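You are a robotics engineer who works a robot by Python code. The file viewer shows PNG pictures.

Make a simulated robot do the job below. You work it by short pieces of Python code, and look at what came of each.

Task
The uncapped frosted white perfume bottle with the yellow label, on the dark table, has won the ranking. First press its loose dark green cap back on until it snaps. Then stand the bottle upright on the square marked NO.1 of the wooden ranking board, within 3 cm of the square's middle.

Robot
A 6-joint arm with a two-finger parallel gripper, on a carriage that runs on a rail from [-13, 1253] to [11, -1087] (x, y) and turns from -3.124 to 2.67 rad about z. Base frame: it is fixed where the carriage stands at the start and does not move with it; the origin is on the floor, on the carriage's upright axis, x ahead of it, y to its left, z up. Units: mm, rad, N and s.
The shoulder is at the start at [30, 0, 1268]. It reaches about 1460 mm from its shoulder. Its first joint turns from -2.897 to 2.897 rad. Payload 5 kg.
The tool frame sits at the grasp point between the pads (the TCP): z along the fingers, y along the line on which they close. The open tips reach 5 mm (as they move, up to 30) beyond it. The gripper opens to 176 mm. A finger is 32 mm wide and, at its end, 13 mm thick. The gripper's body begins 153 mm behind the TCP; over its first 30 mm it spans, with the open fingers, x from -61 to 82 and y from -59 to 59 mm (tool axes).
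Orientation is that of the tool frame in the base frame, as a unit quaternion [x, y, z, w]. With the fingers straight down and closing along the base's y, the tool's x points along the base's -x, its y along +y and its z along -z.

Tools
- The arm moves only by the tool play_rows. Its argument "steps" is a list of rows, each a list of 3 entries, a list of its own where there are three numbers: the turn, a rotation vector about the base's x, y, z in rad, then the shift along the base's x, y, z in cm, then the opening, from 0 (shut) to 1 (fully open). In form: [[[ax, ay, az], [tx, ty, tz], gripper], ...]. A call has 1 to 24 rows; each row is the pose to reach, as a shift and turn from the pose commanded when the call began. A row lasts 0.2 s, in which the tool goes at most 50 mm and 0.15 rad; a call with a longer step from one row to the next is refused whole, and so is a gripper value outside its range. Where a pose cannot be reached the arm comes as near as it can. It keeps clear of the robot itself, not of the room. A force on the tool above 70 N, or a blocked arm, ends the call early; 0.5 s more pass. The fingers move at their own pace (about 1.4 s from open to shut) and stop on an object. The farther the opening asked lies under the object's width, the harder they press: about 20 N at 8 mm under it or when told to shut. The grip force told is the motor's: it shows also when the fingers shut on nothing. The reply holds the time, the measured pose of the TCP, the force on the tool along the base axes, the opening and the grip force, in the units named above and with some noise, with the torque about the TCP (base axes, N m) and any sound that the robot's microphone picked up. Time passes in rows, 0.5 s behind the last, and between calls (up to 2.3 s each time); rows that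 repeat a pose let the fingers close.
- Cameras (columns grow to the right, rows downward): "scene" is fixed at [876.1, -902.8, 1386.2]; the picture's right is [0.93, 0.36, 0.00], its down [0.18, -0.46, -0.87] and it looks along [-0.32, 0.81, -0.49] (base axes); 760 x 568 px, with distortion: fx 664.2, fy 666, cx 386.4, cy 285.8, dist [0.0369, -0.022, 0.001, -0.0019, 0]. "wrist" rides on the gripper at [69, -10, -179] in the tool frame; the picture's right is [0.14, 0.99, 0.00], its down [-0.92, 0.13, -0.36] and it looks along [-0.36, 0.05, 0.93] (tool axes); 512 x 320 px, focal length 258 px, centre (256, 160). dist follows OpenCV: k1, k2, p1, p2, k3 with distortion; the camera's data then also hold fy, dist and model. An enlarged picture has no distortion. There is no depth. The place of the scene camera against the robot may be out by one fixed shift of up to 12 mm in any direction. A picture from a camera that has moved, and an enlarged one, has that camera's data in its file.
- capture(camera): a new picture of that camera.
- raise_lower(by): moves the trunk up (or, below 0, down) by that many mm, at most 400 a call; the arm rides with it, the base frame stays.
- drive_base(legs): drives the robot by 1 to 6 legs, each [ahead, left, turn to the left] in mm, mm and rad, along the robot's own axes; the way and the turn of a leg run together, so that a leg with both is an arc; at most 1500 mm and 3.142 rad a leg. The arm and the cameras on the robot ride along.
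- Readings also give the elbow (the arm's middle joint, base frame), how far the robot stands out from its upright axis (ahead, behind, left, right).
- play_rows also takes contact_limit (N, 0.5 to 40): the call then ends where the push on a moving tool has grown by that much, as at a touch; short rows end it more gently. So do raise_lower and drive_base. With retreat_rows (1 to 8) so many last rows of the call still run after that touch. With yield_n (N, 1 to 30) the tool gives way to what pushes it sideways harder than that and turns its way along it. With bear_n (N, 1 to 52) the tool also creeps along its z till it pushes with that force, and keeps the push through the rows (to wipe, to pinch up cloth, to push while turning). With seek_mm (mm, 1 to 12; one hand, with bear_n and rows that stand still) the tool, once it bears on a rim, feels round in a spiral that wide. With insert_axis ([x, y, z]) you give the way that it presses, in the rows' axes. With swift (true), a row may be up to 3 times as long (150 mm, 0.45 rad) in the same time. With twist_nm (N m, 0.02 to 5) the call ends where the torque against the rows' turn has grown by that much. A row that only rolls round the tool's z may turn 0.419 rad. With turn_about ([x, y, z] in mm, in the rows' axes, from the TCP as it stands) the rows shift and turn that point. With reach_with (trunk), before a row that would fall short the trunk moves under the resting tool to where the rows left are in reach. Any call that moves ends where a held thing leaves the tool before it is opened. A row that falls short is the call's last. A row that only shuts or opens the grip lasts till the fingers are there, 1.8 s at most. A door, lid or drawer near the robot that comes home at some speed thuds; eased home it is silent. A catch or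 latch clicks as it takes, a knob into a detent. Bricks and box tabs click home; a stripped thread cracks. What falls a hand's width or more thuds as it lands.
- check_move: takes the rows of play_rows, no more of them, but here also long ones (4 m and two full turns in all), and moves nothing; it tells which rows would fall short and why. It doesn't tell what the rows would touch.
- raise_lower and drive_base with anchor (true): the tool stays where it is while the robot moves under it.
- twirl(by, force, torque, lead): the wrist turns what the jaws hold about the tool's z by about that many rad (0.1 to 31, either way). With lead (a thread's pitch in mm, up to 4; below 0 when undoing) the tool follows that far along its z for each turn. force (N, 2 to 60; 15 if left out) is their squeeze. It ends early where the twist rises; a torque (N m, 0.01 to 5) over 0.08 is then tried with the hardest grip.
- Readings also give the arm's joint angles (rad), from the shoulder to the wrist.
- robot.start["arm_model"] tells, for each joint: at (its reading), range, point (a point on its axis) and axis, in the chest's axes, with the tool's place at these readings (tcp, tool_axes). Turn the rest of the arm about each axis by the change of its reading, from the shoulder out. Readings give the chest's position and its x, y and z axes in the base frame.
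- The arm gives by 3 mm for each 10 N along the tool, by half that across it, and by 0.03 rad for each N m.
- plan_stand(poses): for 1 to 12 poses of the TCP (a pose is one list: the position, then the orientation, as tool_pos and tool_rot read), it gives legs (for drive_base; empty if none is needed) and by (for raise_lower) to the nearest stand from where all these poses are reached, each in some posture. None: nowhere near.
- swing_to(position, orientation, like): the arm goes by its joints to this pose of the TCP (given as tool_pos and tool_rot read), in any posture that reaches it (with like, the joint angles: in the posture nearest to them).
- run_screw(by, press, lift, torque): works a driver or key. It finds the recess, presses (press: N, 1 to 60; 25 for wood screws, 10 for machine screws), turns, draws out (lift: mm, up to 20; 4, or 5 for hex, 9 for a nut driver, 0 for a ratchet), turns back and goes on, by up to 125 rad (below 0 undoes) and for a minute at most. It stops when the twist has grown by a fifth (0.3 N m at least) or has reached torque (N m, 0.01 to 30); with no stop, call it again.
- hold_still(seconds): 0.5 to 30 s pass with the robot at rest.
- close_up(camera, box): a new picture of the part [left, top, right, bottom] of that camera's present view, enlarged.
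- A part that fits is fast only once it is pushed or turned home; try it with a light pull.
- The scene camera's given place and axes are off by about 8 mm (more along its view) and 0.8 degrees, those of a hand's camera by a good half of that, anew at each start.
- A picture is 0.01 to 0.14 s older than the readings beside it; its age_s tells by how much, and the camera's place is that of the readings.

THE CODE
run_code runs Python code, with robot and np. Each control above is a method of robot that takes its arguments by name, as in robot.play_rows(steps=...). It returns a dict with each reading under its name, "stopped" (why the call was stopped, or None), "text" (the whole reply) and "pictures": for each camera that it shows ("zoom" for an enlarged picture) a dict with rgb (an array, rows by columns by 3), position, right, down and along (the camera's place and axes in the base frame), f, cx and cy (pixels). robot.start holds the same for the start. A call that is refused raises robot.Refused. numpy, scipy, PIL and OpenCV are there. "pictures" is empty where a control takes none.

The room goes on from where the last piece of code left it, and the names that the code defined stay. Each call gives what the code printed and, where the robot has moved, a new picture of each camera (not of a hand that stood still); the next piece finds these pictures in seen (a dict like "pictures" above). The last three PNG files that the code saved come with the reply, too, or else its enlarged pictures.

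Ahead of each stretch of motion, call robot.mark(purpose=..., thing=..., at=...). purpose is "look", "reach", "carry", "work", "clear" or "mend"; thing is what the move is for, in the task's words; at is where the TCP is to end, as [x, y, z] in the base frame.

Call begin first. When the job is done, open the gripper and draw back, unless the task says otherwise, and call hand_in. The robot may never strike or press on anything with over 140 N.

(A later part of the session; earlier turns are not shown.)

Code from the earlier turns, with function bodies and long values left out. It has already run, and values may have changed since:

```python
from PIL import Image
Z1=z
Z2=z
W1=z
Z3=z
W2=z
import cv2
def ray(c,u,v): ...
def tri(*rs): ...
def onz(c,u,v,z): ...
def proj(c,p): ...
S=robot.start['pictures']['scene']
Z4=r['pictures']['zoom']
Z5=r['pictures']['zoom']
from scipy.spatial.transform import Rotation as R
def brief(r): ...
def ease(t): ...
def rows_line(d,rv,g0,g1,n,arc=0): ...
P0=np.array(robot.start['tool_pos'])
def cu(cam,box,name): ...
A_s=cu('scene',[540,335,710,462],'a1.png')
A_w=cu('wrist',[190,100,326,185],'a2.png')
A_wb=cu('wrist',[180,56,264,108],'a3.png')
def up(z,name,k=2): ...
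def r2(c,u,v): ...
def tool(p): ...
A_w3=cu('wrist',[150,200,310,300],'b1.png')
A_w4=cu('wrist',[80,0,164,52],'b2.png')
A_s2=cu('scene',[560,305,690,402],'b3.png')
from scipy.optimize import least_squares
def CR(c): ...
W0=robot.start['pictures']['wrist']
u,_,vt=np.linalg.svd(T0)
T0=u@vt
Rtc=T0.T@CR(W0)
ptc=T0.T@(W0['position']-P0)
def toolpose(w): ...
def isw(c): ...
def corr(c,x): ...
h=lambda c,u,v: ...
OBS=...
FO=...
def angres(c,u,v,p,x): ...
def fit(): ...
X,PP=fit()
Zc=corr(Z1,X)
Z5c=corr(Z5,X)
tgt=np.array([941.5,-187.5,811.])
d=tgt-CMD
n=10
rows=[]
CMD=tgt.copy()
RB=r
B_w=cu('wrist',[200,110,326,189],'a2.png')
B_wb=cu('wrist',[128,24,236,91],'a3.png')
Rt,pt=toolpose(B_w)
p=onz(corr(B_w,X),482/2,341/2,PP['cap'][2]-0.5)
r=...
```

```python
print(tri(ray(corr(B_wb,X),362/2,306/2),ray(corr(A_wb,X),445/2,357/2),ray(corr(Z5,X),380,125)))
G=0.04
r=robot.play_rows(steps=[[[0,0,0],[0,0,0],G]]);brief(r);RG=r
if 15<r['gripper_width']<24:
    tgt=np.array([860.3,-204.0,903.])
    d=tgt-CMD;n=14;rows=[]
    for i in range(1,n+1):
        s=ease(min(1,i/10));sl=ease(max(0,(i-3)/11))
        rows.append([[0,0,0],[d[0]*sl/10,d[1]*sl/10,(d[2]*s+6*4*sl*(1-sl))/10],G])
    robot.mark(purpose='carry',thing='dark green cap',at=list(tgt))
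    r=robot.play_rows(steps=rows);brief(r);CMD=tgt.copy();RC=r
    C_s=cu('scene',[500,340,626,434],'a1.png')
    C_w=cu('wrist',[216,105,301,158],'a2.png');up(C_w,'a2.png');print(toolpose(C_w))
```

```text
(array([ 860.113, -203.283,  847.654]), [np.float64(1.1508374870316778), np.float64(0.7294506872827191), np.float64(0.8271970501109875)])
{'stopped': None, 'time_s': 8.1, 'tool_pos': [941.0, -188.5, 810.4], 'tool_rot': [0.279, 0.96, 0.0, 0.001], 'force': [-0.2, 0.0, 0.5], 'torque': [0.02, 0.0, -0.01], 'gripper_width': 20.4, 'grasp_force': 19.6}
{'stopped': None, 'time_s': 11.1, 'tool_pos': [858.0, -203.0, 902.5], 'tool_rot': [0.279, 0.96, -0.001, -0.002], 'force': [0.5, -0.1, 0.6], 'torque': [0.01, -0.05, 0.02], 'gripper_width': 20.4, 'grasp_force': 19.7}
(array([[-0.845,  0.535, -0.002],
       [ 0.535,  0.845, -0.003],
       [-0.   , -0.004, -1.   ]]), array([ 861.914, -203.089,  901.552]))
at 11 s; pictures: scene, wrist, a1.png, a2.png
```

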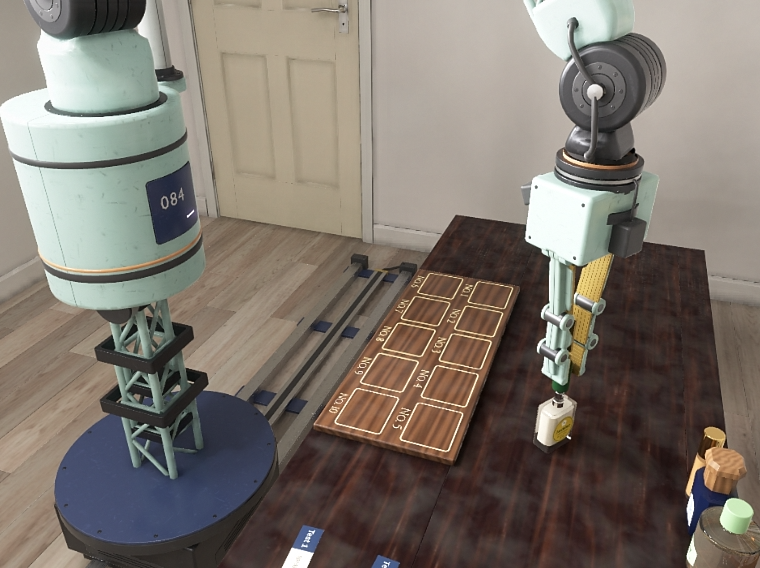

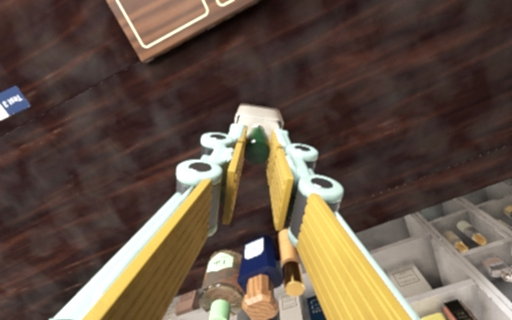

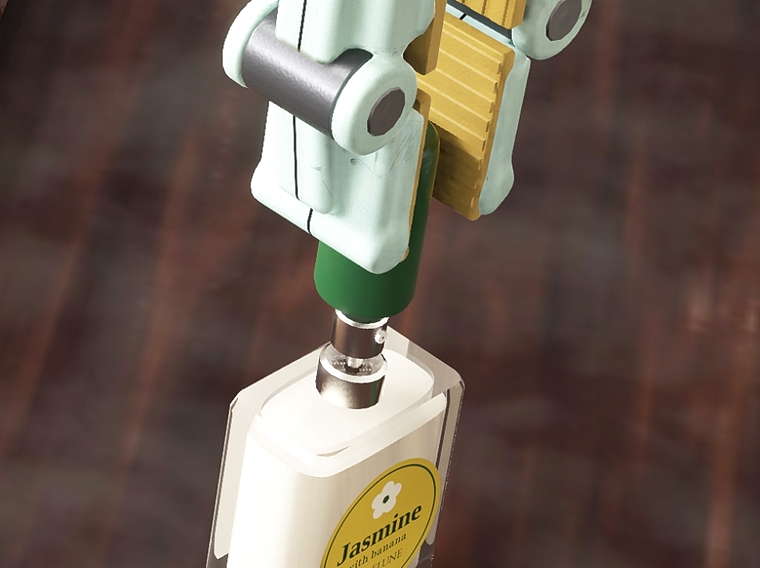

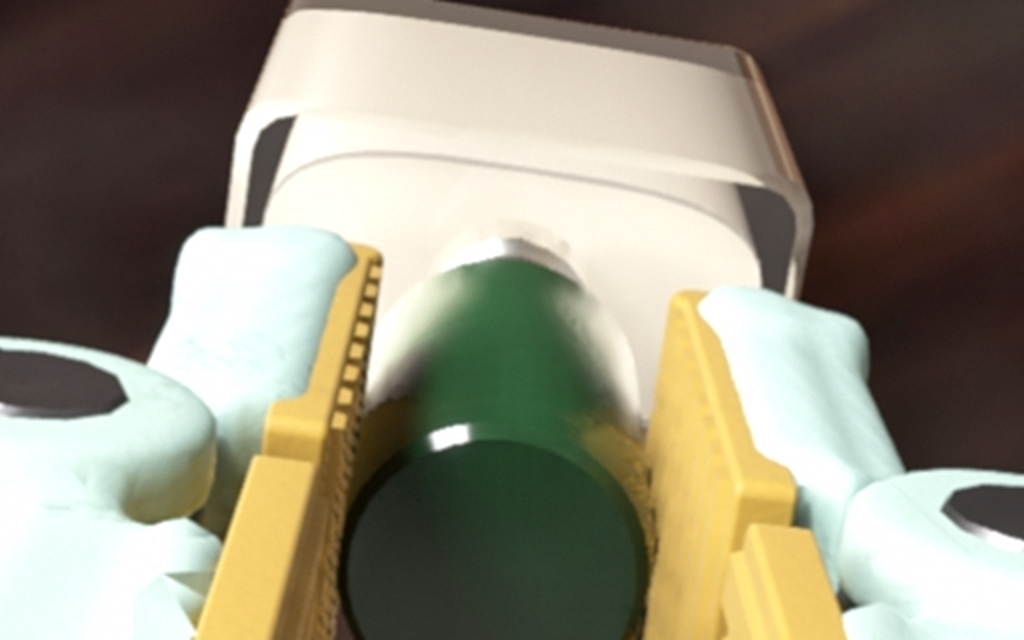

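```python
C_s2=cu('scene',[535,375,583,411],'a1.png')
C_w2=cu('wrist',[222,112,306,168],'a2.png')
def circ(c,ctr,rad,n=90):
    t=np.linspace(0,2*np.pi,n,endpoint=False)
    return np.array([proj(c,np.array(ctr)+rad*np.array([np.cos(a),np.sin(a),0])) for a in t])
def over(c,items,name,k=1,gam=1):
    im=cv2.resize((255*(c['rgb']/255.)**gam).astype(np.uint8),None,fx=k,fy=k,interpolation=cv2.INTER_CUBIC).copy();cc=corr(c,X)
    for ctr,rad,col in items:
        for p in circ(cc,ctr,rad,48): cv2.circle(im,(int(round(p[0]*k-0.5)),int(round(p[1]*k-0.5))),1,col,-1)
    Image.fromarray(im).save(name)
sx,sy=PP['spr'][:2]
items=[((sx,sy,857.3),10.4,(255,0,0)),((sx,sy,897.3),10.4,(255,0,255)),((sx,sy,833.5),7.1,(0,0,255)),((sx,sy,827),7.1,(0,200,255))]
over(C_s2,items,'a1.png',1,0.7);over(C_w2,items,'a2.png',2)
```

```text
at 11 s; pictures: a1.png, a2.png
```

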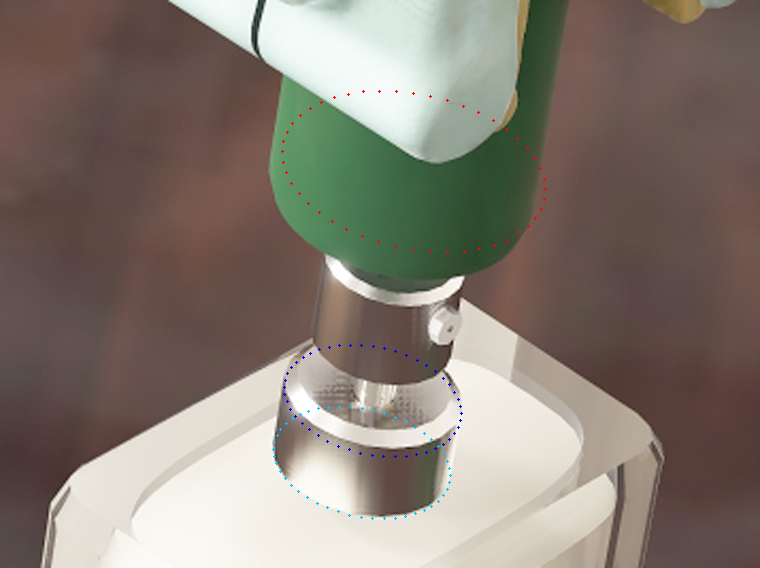

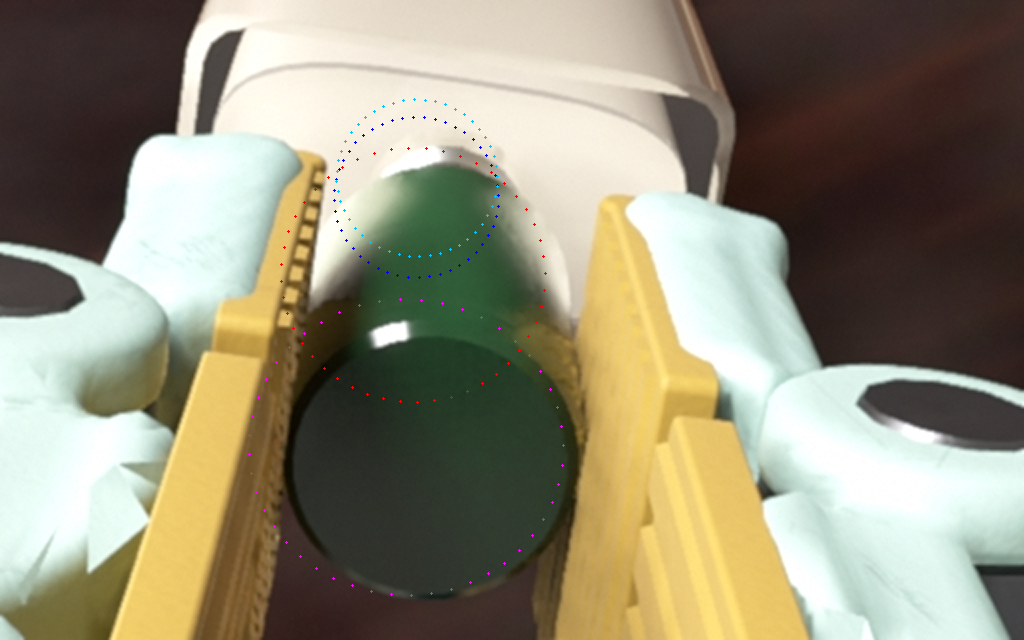

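```python
im=C_w2['rgb'][50:170,140:300].astype(float)
im=np.clip((im-150)*2.4,0,255).astype(np.uint8)
Image.fromarray(im).resize((960,720),Image.BICUBIC).save('a3.png')
col=[(383,177),(400,160),(420,150),(445,146),(470,150),(495,166),(508,183)]
capw=[(340,207),(383,178),(440,164),(500,181),(545,225),(570,290)]
caps=[(270,172),(277,207),(300,237),(330,257),(380,275),(420,280),(460,277),(500,263),(520,245),(531,215)]
cw=corr(C_w2,X);cs=corr(C_s2,X)
def f(x):
    sh=np.array([x[0],x[1],0]);res=[]
    for u,v in col: res.append(np.linalg.norm((onz(cw,u/2,v/2,833.2)+sh)[:2]-[sx,sy])-7.1)
    for u,v in capw: res.append(np.linalg.norm((onz(cw,u/2,v/2,x[4])+sh)[:2]-x[2:4])-x[5])
    for u,v in caps: res.append(np.linalg.norm(onz(cs,u,v,x[4])[:2]-x[2:4])-x[5])
    return res
s=least_squares(f,[0,0,sx,sy,857,10.4]);print(s.x,np.round(s.fun,2),s.x[2:4]-[sx,sy])
sh=np.array([*s.x[:2],0])
print('cap top',onz(cw,433/2,461/2,s.x[4]+40)+sh-[sx,sy,0])
Rt,pt=toolpose(C_w2)
for u,v in [(180,115),(185,55),(733,140),(724,195),(300,17),(640,75)]:
    print(Rt.T@(onz(cw,u/2,v/2,826)+sh-[sx,sy,826]))
C2=dict(C_w2);C2['position']=C_w2['position']+sh
over(C2,[(s.x[2:5],s.x[5],(255,0,0)),(s.x[2:5]+[0,0,40],s.x[5],(255,0,255)),((sx,sy,833.2),7.1,(0,0,255)),((sx,sy,827),7.1,(0,200,255))],'a2.png',2)
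```

```text
[  -3.431   -1.002  858.83  -204.041  854.29    10.354] [-0.21 -0.02  0.08  0.14  0.16 -0.04 -0.25  0.06 -0.07  0.12 -0.01 -0.21
  0.23 -0.04 -0.13  0.05  0.1   0.09  0.01 -0.08 -0.09 -0.1   0.09] [-0.724 -0.125]
cap top [ -1.015  -0.166 894.29 ]
[  4.861 -24.123   0.09 ]
[ 10.224 -24.273   0.089]
[ 9.531 24.4   -0.096]
[ 4.513 24.498 -0.095]
[ 14.95  -14.742   0.051]
[14.092 15.327 -0.063]
at 11 s; pictures: a3.png, a2.png
```

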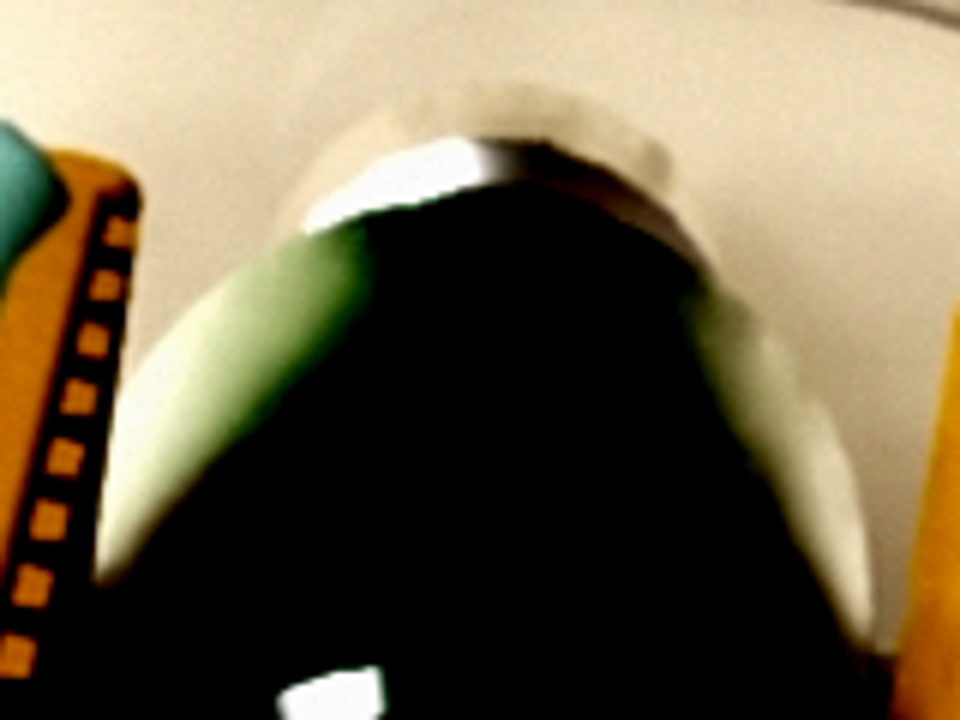

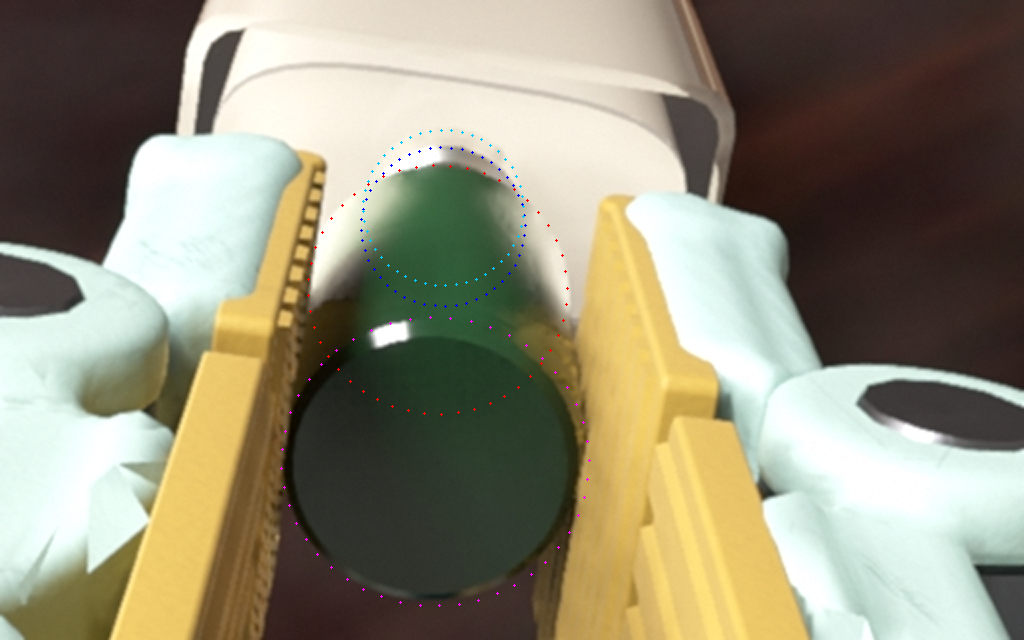

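```python
robot.mark(purpose='work',thing='dark green cap onto the perfume bottle',at=[859.5,-204,873])
zs=[1,2.5,4,6,8,10.5,13,15,17]
rows=[[[0,0,0],[0.07*min(1,(i+1)/2),0.01*min(1,(i+1)/2),-z/10],G] for i,z in enumerate(zs)]
r=robot.play_rows(steps=rows,contact_limit=3.5);brief(r)
CMD=CMD+[0.7,0.1,-17]
D_s=cu('scene',[535,375,583,411],'a1.png')
D_w=cu('wrist',[216,106,300,162],'a2.png');up(D_w,'a2.png');print(toolpose(D_w))
items=[((sx,sy,837.3),10.35,(255,0,0)),((sx,sy,827),7.1,(0,200,255))]
over(D_s,items,'a1.png',1,0.7)
```

```text
{'stopped': None, 'time_s': 13.3, 'tool_pos': [860.3, -203.6, 886.8], 'tool_rot': [0.279, 0.96, -0.002, -0.002], 'force': [0.0, -0.5, 0.1], 'torque': [0.01, 0.0, 0.05], 'gripper_width': 20.4, 'grasp_force': 19.6}
(array([[-0.844,  0.537, -0.005],
       [ 0.537,  0.844, -0.004],
       [ 0.002, -0.006, -1.   ]]), array([ 862.623, -203.408,  884.843]))
at 13 s; pictures: scene, wrist, a2.png, a1.png
```

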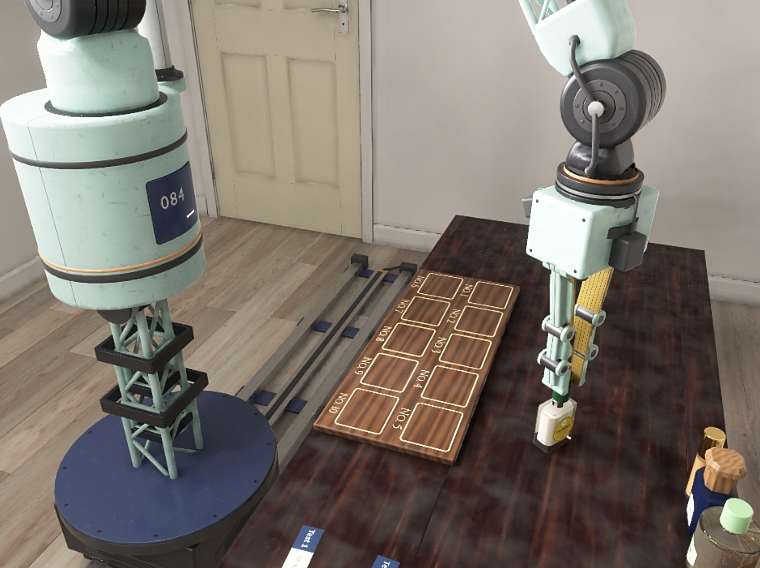

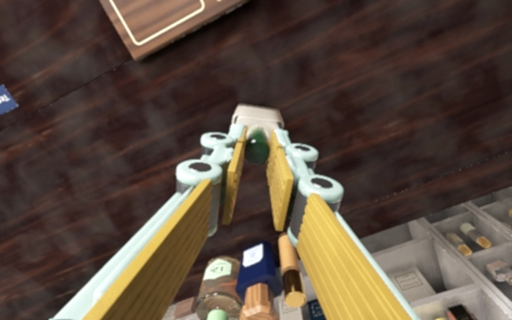

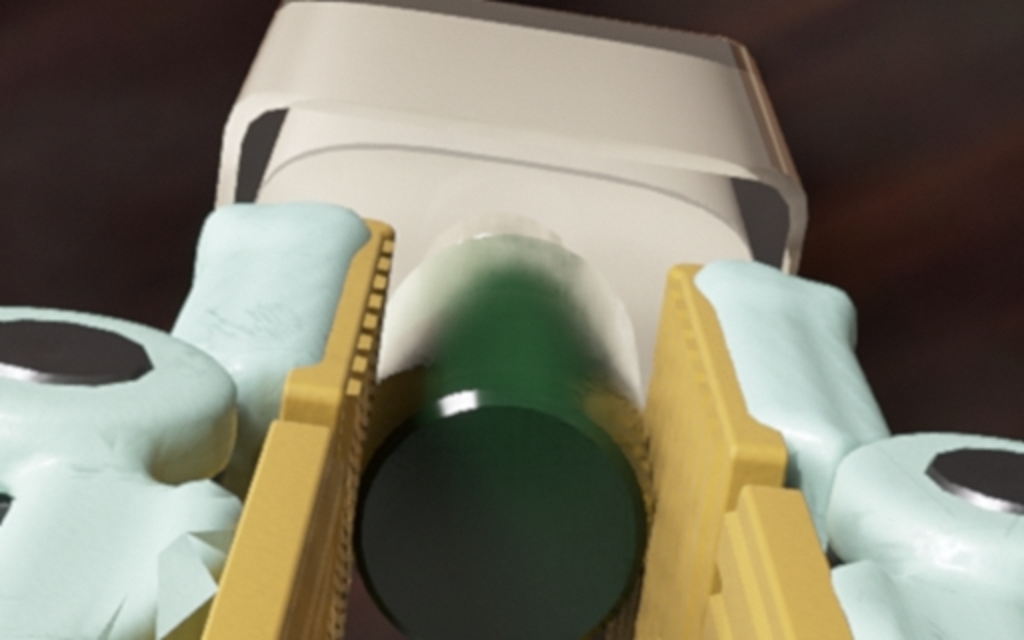

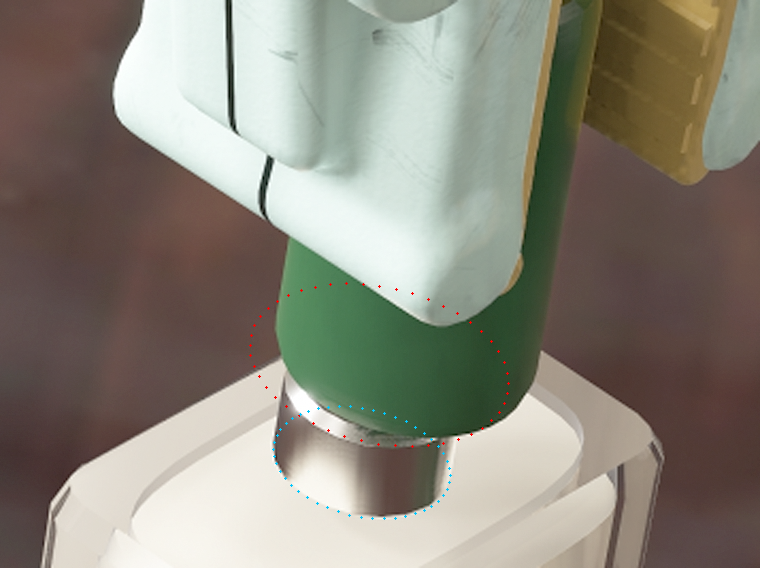

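```python
def fitcap(cs,caps,w,sides,front):
    cs=corr(cs,X);cw=corr(w,X);Rt,pt=toolpose(w)
    ref=dict(C_w2)
    for k in('position','right','down','along'):ref[k]=w[k]
    ref=corr(ref,X)
    def f(x):
        sh=np.array([x[0],x[1],0]);res=[]
        for u,v,y in sides: res.append((Rt.T@(onz(cw,u/2,v/2,826)+sh-[sx,sy,826]))[1]-y)
        for u,v,y in front: res.append((Rt.T@(onz(cw,u/2,v/2,826)+sh-[sx,sy,826]))[0]-y)
        for u,v in capw: res.append(np.linalg.norm((onz(ref,u/2,v/2,x[4])+sh)[:2]-x[2:4])-10.35)
        for u,v in caps: res.append(np.linalg.norm(onz(cs,u,v,x[4])[:2]-x[2:4])-10.35)
        return res
    s=least_squares(f,[0,0,sx,sy,837]);print(s.x,np.round(s.fun,2),'offset',s.x[2:4]-[sx,sy]);return s.x
x=fitcap(D_s,[(277,328),(283,362),(305,393),(340,417),(385,433),(430,438),(470,434),(505,420),(527,398),(537,372)],D_w,
  [(216,190,-24.2),(222,135,-24.35),(806,215,24.35),(797,270,24.45)],[(345,94,14.95),(705,155,14.1)])
print(RB['joint angles'],RC['joint angles'],r['joint angles'])
print(r['text'])
```

```text
[  -1.007   -0.673  861.462 -203.969  838.769] [-0.01  0.15 -0.15 -0.16  0.07  0.11 -0.03 -0.14  0.07 -0.02 -0.2   0.24
 -0.   -0.11  0.08  0.17  0.13 -0.01 -0.1  -0.18 -0.18  0.16] offset [ 1.908 -0.053]
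[0.204, 1.148, 0.0, 1.346, -0.002, 0.644, 0.363] [0.239, 0.96, 0.0, 1.599, -0.007, 0.585, 0.332] [0.239, 0.983, 0.0, 1.588, -0.009, 0.574, 0.333]
time_s: 13.3
tool_pos: [860.3, -203.6, 886.8]
tool_rot: [0.279, 0.96, -0.002, -0.002]
force: [0.0, -0.5, 0.1]
torque: [0.01, 0.0, 0.05]
gripper_width: 20.4
grasp_force: 19.6
joint angles: [0.239, 0.983, 0.0, 1.588, -0.009, 0.574, 0.333]
elbow: [582.1, -134.5, 1591.2]
joints allow a turn about the tool's z of: [2.618, -3.316]
trunk travel left (down, up): [-235.0, 115.0]
robot x, y, heading: [0.8, 0.4, -0.003]
stands out: [929.0, 247.0, 1484.0, 1318.0]
chest position: [0.9, -0.8, 1267.1]
chest axes: [[1.0, 0.0, -0.0001], [0.0, 1.0, 0.0], [0.0001, 0.0, 1.0]]
at 13 s; pictures: none, as the robot has not moved
```

```python
rows=[[[0,0,0],[-0.09,0,-0.1],G],[[0,0,0],[-0.16,0,-0.2],G],[[0,0,0],[-0.16,0,-0.3],G]]
r=robot.play_rows(steps=rows,contact_limit=3.5);brief(r)
CMD=CMD+[-1.6,0,-3]
D_s=cu('scene',[535,375,583,411],'a1.png')
D_w=cu('wrist',[216,106,300,162],'a2.png');up(D_w,'a2.png');print(toolpose(D_w))
items=[((sx,sy,r['tool_pos'][2]-48.1),10.35,(255,0,0)),((sx,sy,827),7.1,(0,200,255))]
over(D_s,items,'a1.png',1,0.7)
```

```text
{'stopped': None, 'time_s': 14.4, 'tool_pos': [859.1, -203.1, 882.8], 'tool_rot': [0.279, 0.96, -0.002, -0.001], 'force': [1.3, -1.4, 1.5], 'torque': [-0.04, -0.04, -0.01], 'gripper_width': 20.4, 'grasp_force': 19.4}
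(array([[-0.844,  0.537, -0.003],
       [ 0.537,  0.844, -0.006],
       [-0.001, -0.007, -1.   ]]), array([ 859.533, -203.359,  882.444]))
at 14 s; pictures: scene, wrist, a2.png, a1.png
```

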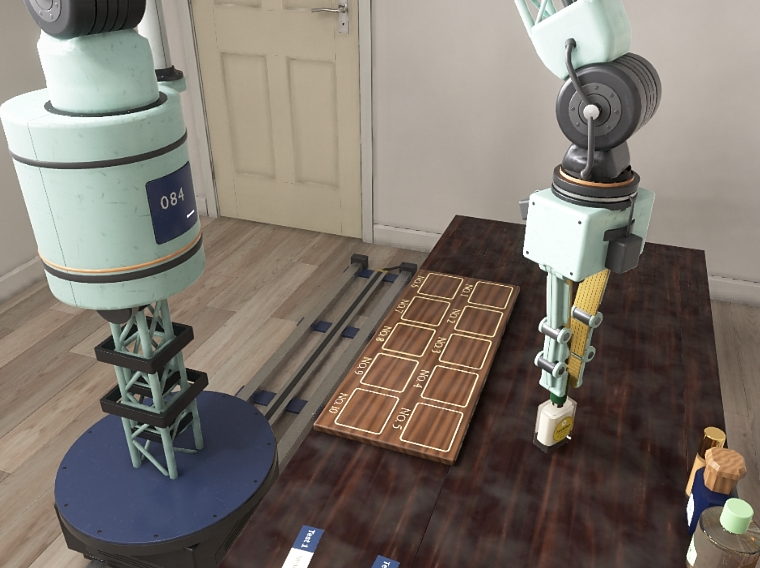

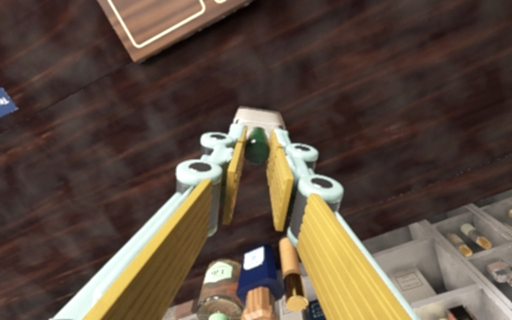

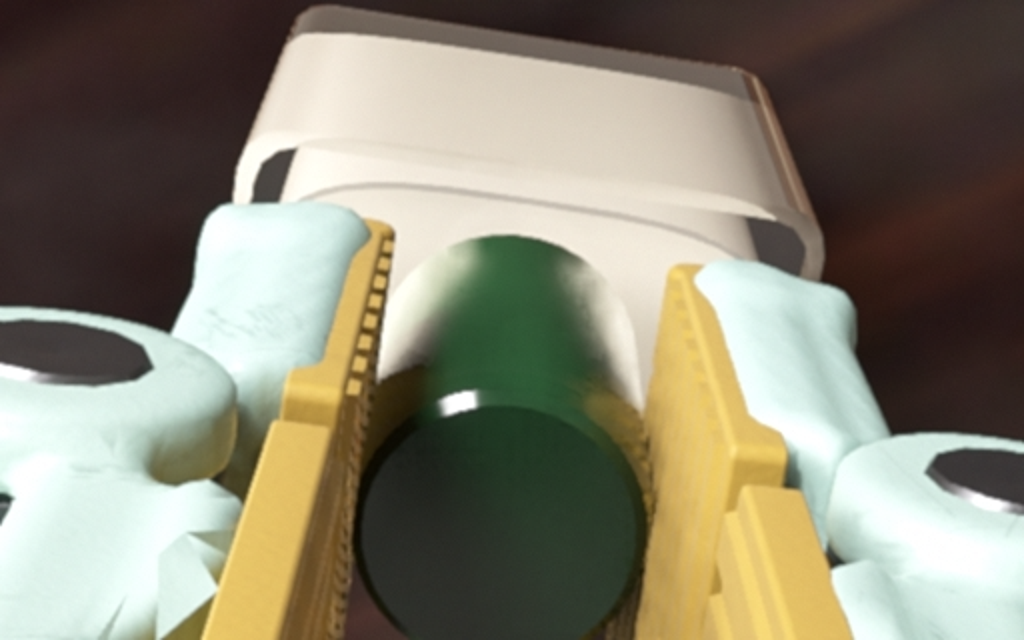

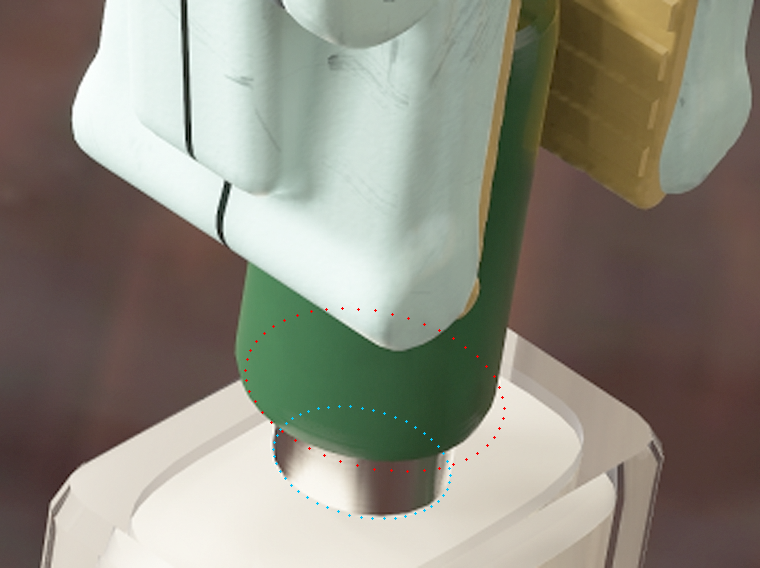

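```python
pts=[(u-41,v+23) for u,v in [(277,328),(283,362),(305,393),(340,417),(385,433),(430,438),(470,434),(505,420),(527,398),(537,372)]]
x=fitcap(D_s,pts,D_w,[(233,195,-24.3),(824,262,24.4)],[(350,137,14.95),(720,199,14.1)])
off=x[2:4]-[sx,sy]
cx_,cy_=np.clip(-0.4*off,-0.5,0.5)
zs=[1,2,3,4,5,6,7,8,9,10,11,12]
rows=[[[0,0,0],[cx_/10,cy_/10,-z/10],G] for z in zs]
r=robot.play_rows(steps=rows,contact_limit=6);print(r['text'])
D_s=cu('scene',[535,375,583,411],'a1.png')
D_w=cu('wrist',[216,106,300,162],'a2.png');up(D_w,'a2.png');print(toolpose(D_w))
items=[((sx,sy,826.5),10.35,(255,0,0)),((sx,sy,827),7.1,(0,200,255))]
over(D_s,items,'a1.png',1,0.7)
```

```text
[  -1.252   -0.495  858.544 -203.887  835.439] [ 0.05  0.   -0.06 -0.    0.1  -0.03  0.15  0.   -0.22  0.19 -0.01 -0.14
  0.03  0.12  0.1  -0.02 -0.07 -0.11 -0.09  0.25] offset [-1.01   0.028]
time_s: 17.2
tool_pos: [859.4, -204.4, 877.1]
tool_rot: [0.279, 0.96, 0.0, 0.0]
force: [0.1, -0.4, 0.0]
torque: [0.02, 0.03, -0.01]
gripper_width: 20.4
grasp_force: 19.1
joint angles: [0.241, 0.991, 0.0, 1.597, 0.0, 0.552, 0.325]
elbow: [583.3, -134.5, 1586.3]
joints allow a turn about the tool's z of: [2.618, -3.316]
trunk travel left (down, up): [-235.0, 115.0]
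robot x, y, heading: [0.8, 0.4, -0.003]
stands out: [925.0, 247.0, 1484.0, 1318.0]
chest position: [0.8, -0.8, 1267.1]
chest axes: [[1.0, 0.0, 0.0], [0.0, 1.0, 0.0], [0.0, 0.0, 1.0]]
stopped in row 11: the force on the tool changed by as much as was asked; the commanded pose now lies on the row's line, as far along as the tool got
(array([[-0.844,  0.536,  0.002],
       [ 0.536,  0.844, -0.002],
       [-0.003, -0.001, -1.   ]]), array([ 860.772, -204.219,  875.46 ]))
at 17 s; pictures: scene, wrist, a2.png, a1.png
```

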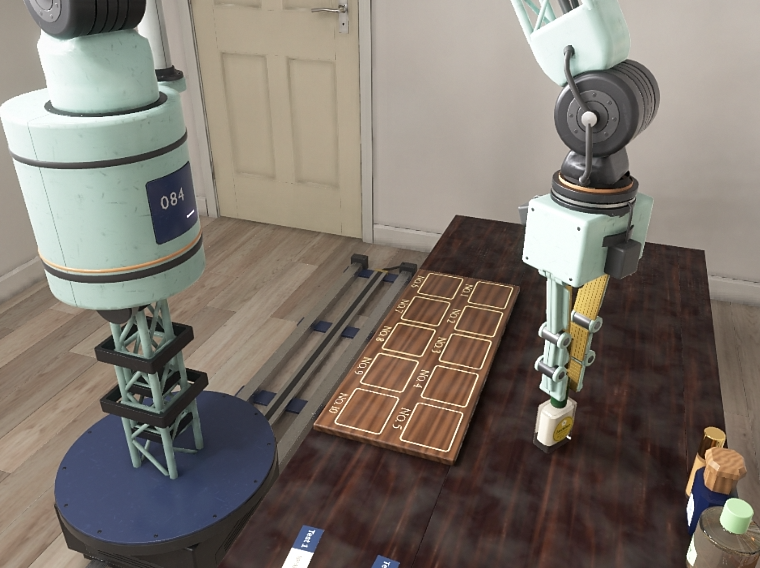

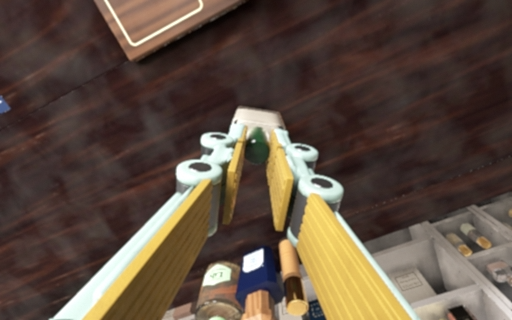

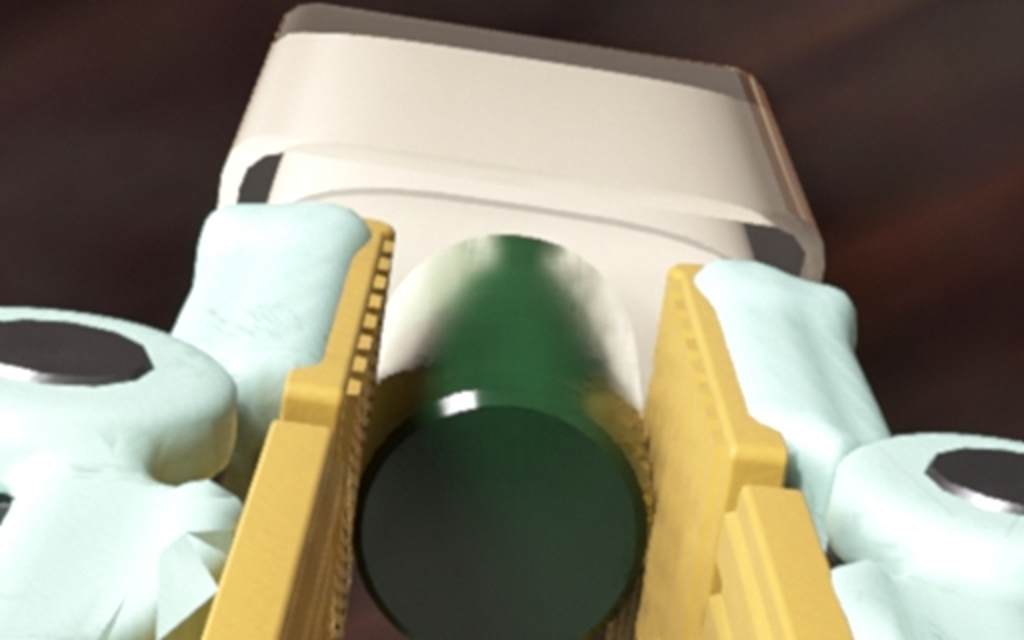

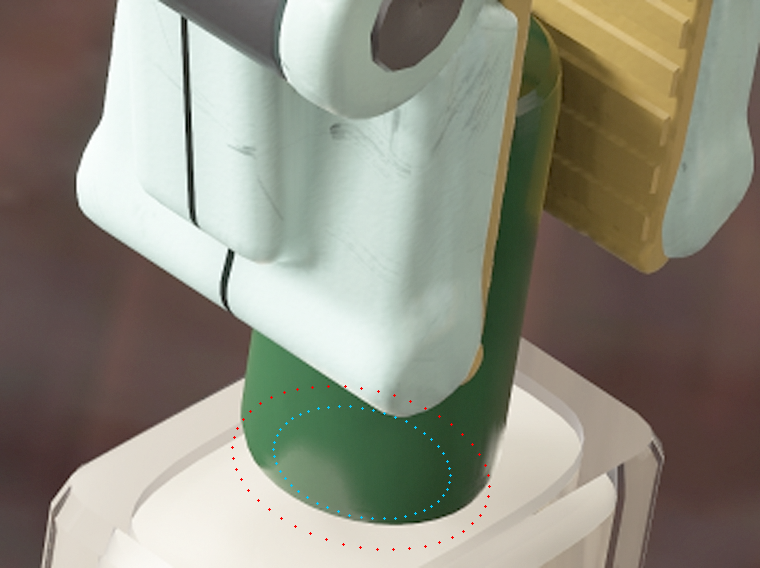

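```python
D_prev=D_s
rows=[[[0,0,0],[0,0,-z/10],G] for z in np.arange(1.25,12.6,1.25)]
r=robot.play_rows(steps=rows,contact_limit=28);print(r['text'])
D_s=cu('scene',[535,375,583,411],'a1.png')
D_w=cu('wrist',[216,106,300,162],'a2.png');up(D_w,'a2.png');print(toolpose(D_w))
over(D_s,items,'a1.png',1,0.7)
```

```text
time_s: 19.4
tool_pos: [859.4, -203.6, 874.5]
tool_rot: [0.279, 0.96, 0.0, 0.001]
force: [-2.0, 1.5, 27.0]
torque: [0.04, 0.13, -0.02]
gripper_width: 20.4
grasp_force: 19.5
joint angles: [0.241, 0.997, 0.0, 1.595, 0.003, 0.546, 0.323]
elbow: [582.4, -133.3, 1586.6]
joints allow a turn about the tool's z of: [2.618, -3.316]
trunk travel left (down, up): [-235.0, 115.0]
robot x, y, heading: [0.8, 0.4, -0.003]
stands out: [925.0, 247.0, 1484.0, 1318.0]
chest position: [-1.2, 0.2, 1268.7]
chest axes: [[1.0, 0.0001, 0.0011], [-0.0001, 1.0, -0.0003], [-0.0011, 0.0003, 1.0]]
heard: snap
(array([[-0.843,  0.538,  0.005],
       [ 0.538,  0.843, -0.001],
       [-0.004,  0.002, -1.   ]]), array([ 861.065, -204.785,  872.397]))
at 19 s; pictures: scene, wrist, a2.png, a1.png
```

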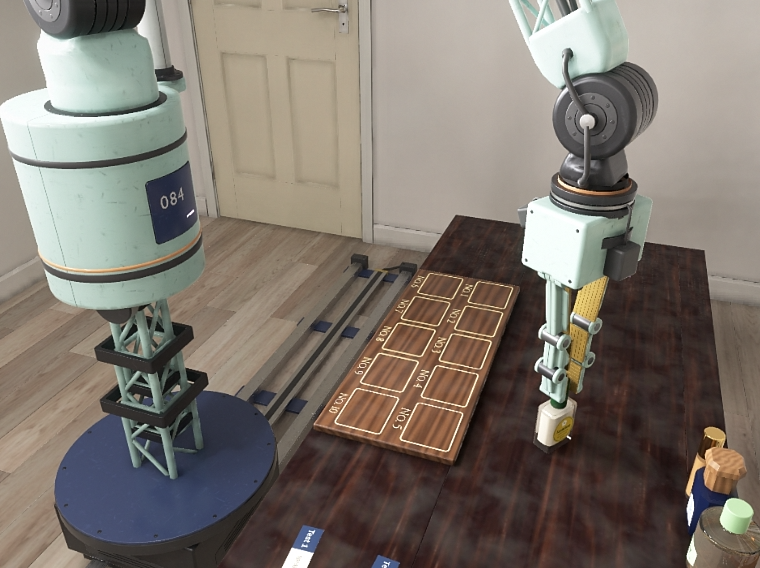

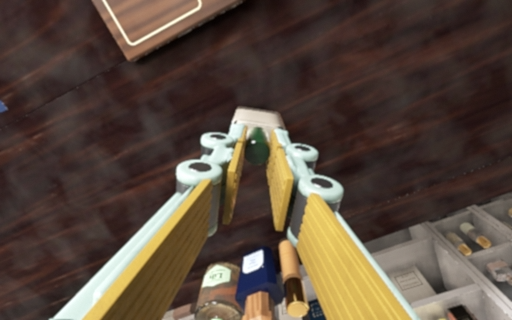

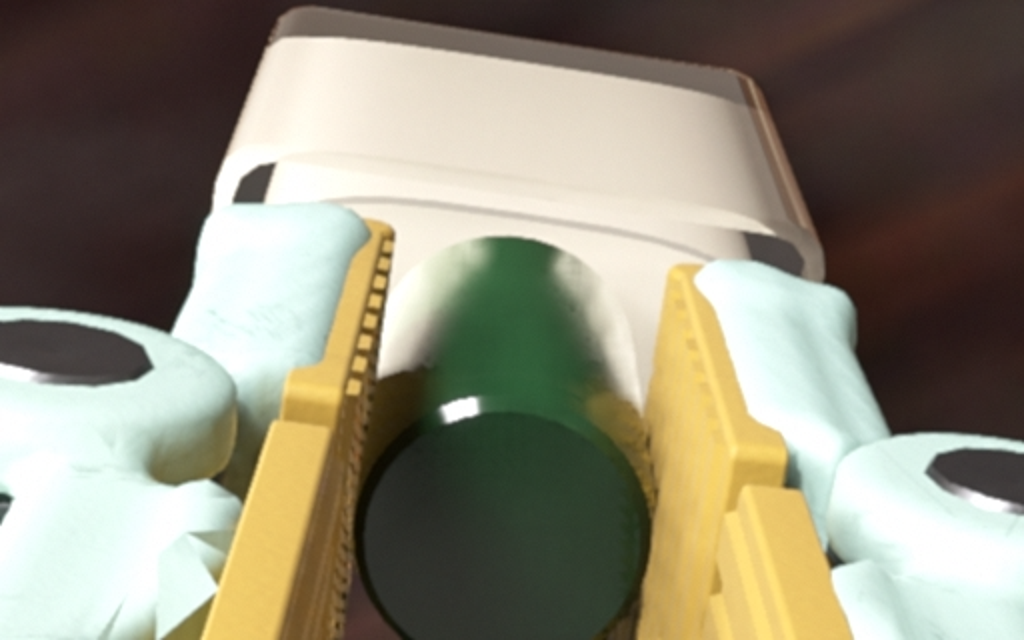

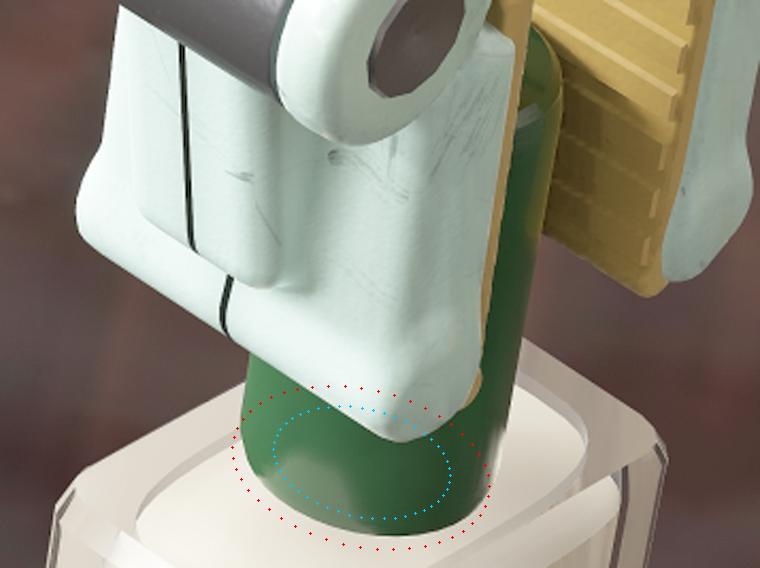

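```python
E0=cu('scene',[500,370,626,464],'a3.png')
robot.mark(purpose='work',thing='light pull on the snapped cap',at=[859.5,-204,883])
r=robot.play_rows(steps=rows_line([0,0,18],[0,0,0],G,G,6));print(r['text']);RE=r
E1=cu('scene',[500,370,626,464],'a1.png')
E_w=cu('wrist',[216,106,300,162],'a2.png');up(E_w,'a2.png');print(toolpose(E_w))
Z2c=corr(Z2,X);cs_=np.array([onz(Z2c,*p,775) for p in [(416,146),(587,174),(546,281),(367,249)]]);print(cs_,cs_.mean(0))
```

```text
time_s: 21.0
tool_pos: [860.0, -202.8, 881.1]
tool_rot: [0.279, 0.96, -0.001, 0.001]
force: [0.5, -0.6, -0.9]
torque: [-0.01, -0.05, 0.03]
gripper_width: 20.4
grasp_force: 20.3
joint angles: [0.241, 0.986, 0.0, 1.599, 0.0, 0.555, 0.325]
elbow: [580.1, -135.5, 1589.8]
joints allow a turn about the tool's z of: [2.618, -3.316]
trunk travel left (down, up): [-235.0, 115.0]
robot x, y, heading: [0.8, 0.4, -0.003]
stands out: [925.0, 247.0, 1484.0, 1318.0]
chest position: [-0.2, -0.8, 1267.9]
chest axes: [[1.0, 0.0, 0.0001], [0.0, 1.0, 0.0], [-0.0001, 0.0, 1.0]]
(array([[-0.844,  0.536,  0.002],
       [ 0.536,  0.844, -0.002],
       [-0.003, -0.   , -1.   ]]), array([ 860.548, -201.649,  880.341]))
[[666.322 169.928 775.   ]
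 [734.135 172.576 775.   ]
 [735.379  87.83  775.   ]
 [667.924  85.884 775.   ]] [700.94  129.054 775.   ]
at 21 s; pictures: scene, wrist, a3.png, a1.png, a2.png
```

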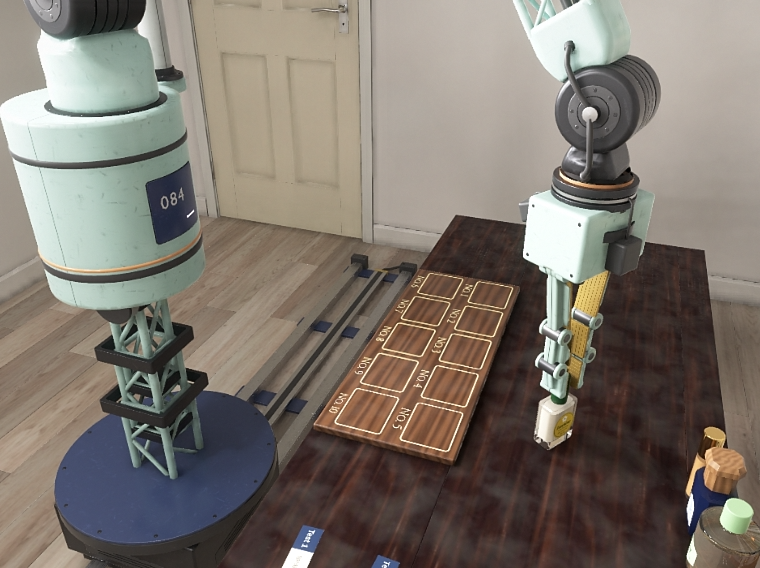

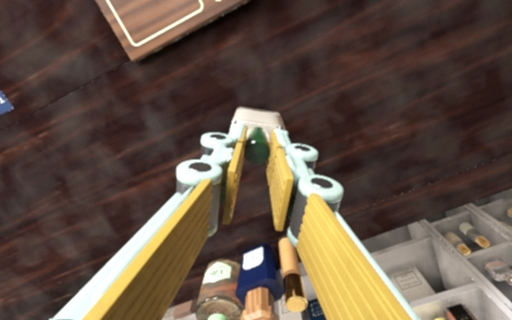

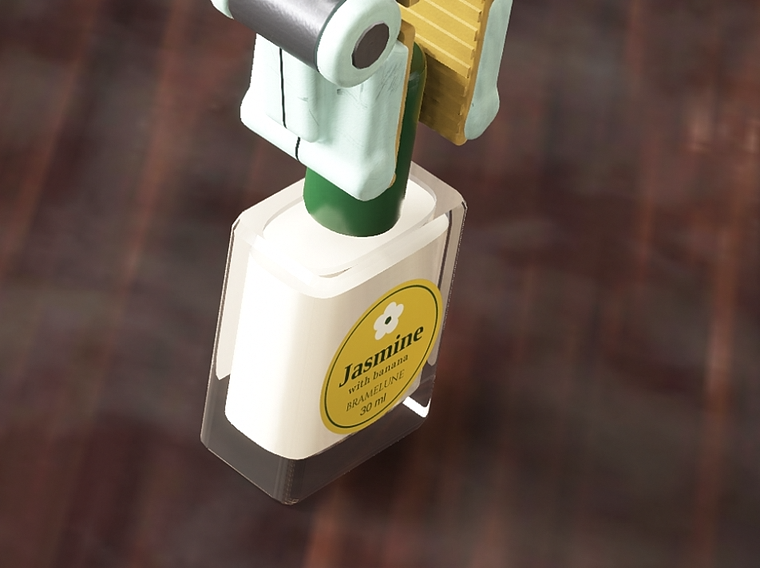

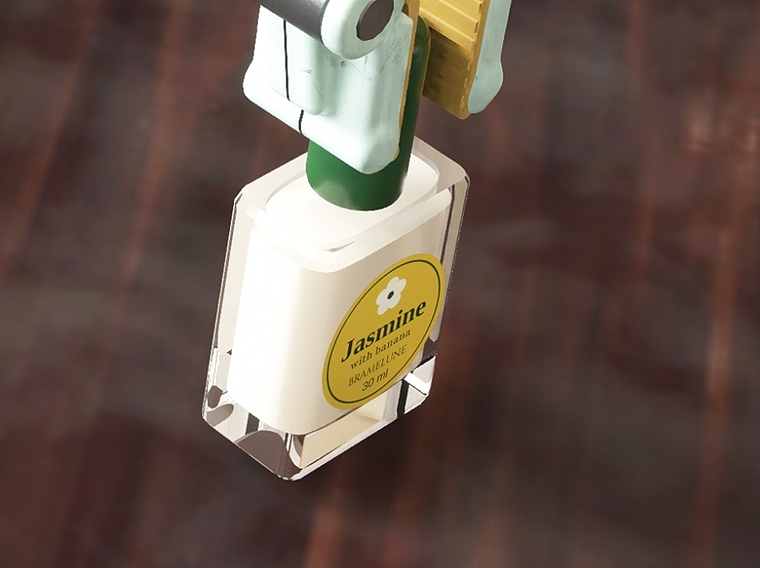

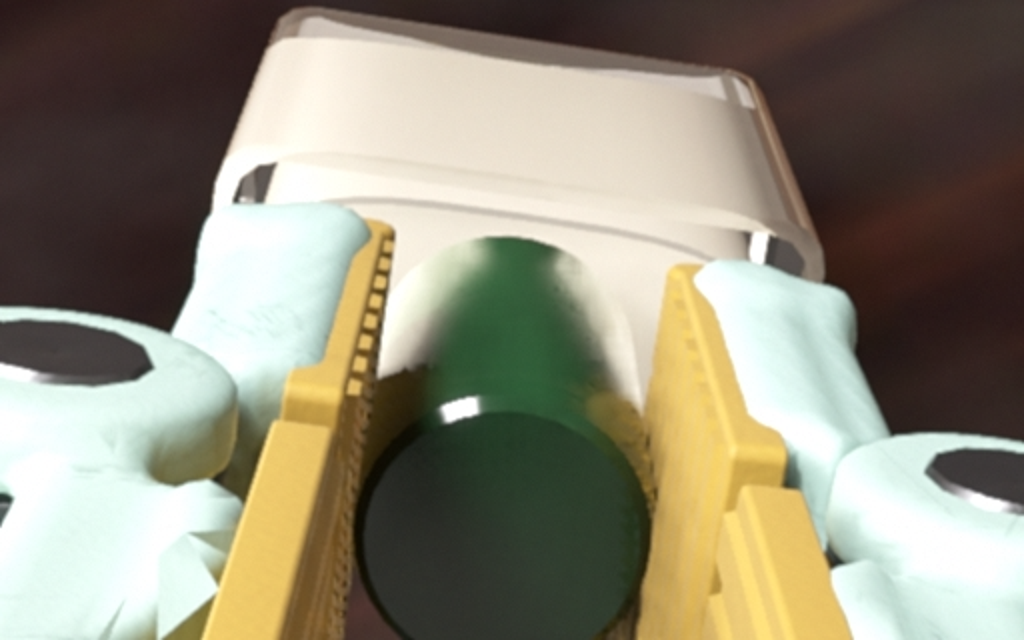

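```python
tgt=np.array([700.5,129.5,897.]);d=tgt-np.array(RE['tool_pos'])
rows=rows_line(d,[0,0,0],G,G,20,arc=25)
robot.mark(purpose='carry',thing='capped perfume bottle to square NO.1',at=[700.5,129.5,885])
r=robot.play_rows(steps=rows);print(r['text']);RF=r
F_s=cu('scene',[430,228,556,322],'a1.png')
F_w=cu('wrist',[180,70,340,170],'a2.png');up(F_w,'a2.png');print(toolpose(F_w))
```

```text
time_s: 25.4
tool_pos: [700.1, 128.8, 897.7]
tool_rot: [0.279, 0.96, 0.001, -0.001]
force: [0.2, -0.4, -2.3]
torque: [0.0, 0.05, -0.01]
gripper_width: 20.4
grasp_force: 19.5
joint angles: [-0.188, 0.834, 0.0, 2.03, 0.007, 0.281, 0.747]
elbow: [530.1, 96.8, 1672.0]
joints allow a turn about the tool's z of: [2.269, -3.665]
trunk travel left (down, up): [-235.0, 115.0]
robot x, y, heading: [0.8, 0.4, -0.003]
stands out: [767.0, 247.0, 1484.0, 1318.0]
chest position: [-0.0, -0.8, 1267.9]
chest axes: [[1.0, 0.0, -0.0001], [0.0, 1.0, 0.0], [0.0001, 0.0, 1.0]]
(array([[-0.843,  0.538, -0.004],
       [ 0.538,  0.843,  0.001],
       [ 0.004, -0.001, -1.   ]]), array([702.612, 128.211, 896.781]))
at 25 s; pictures: scene, wrist, a1.png, a2.png
```

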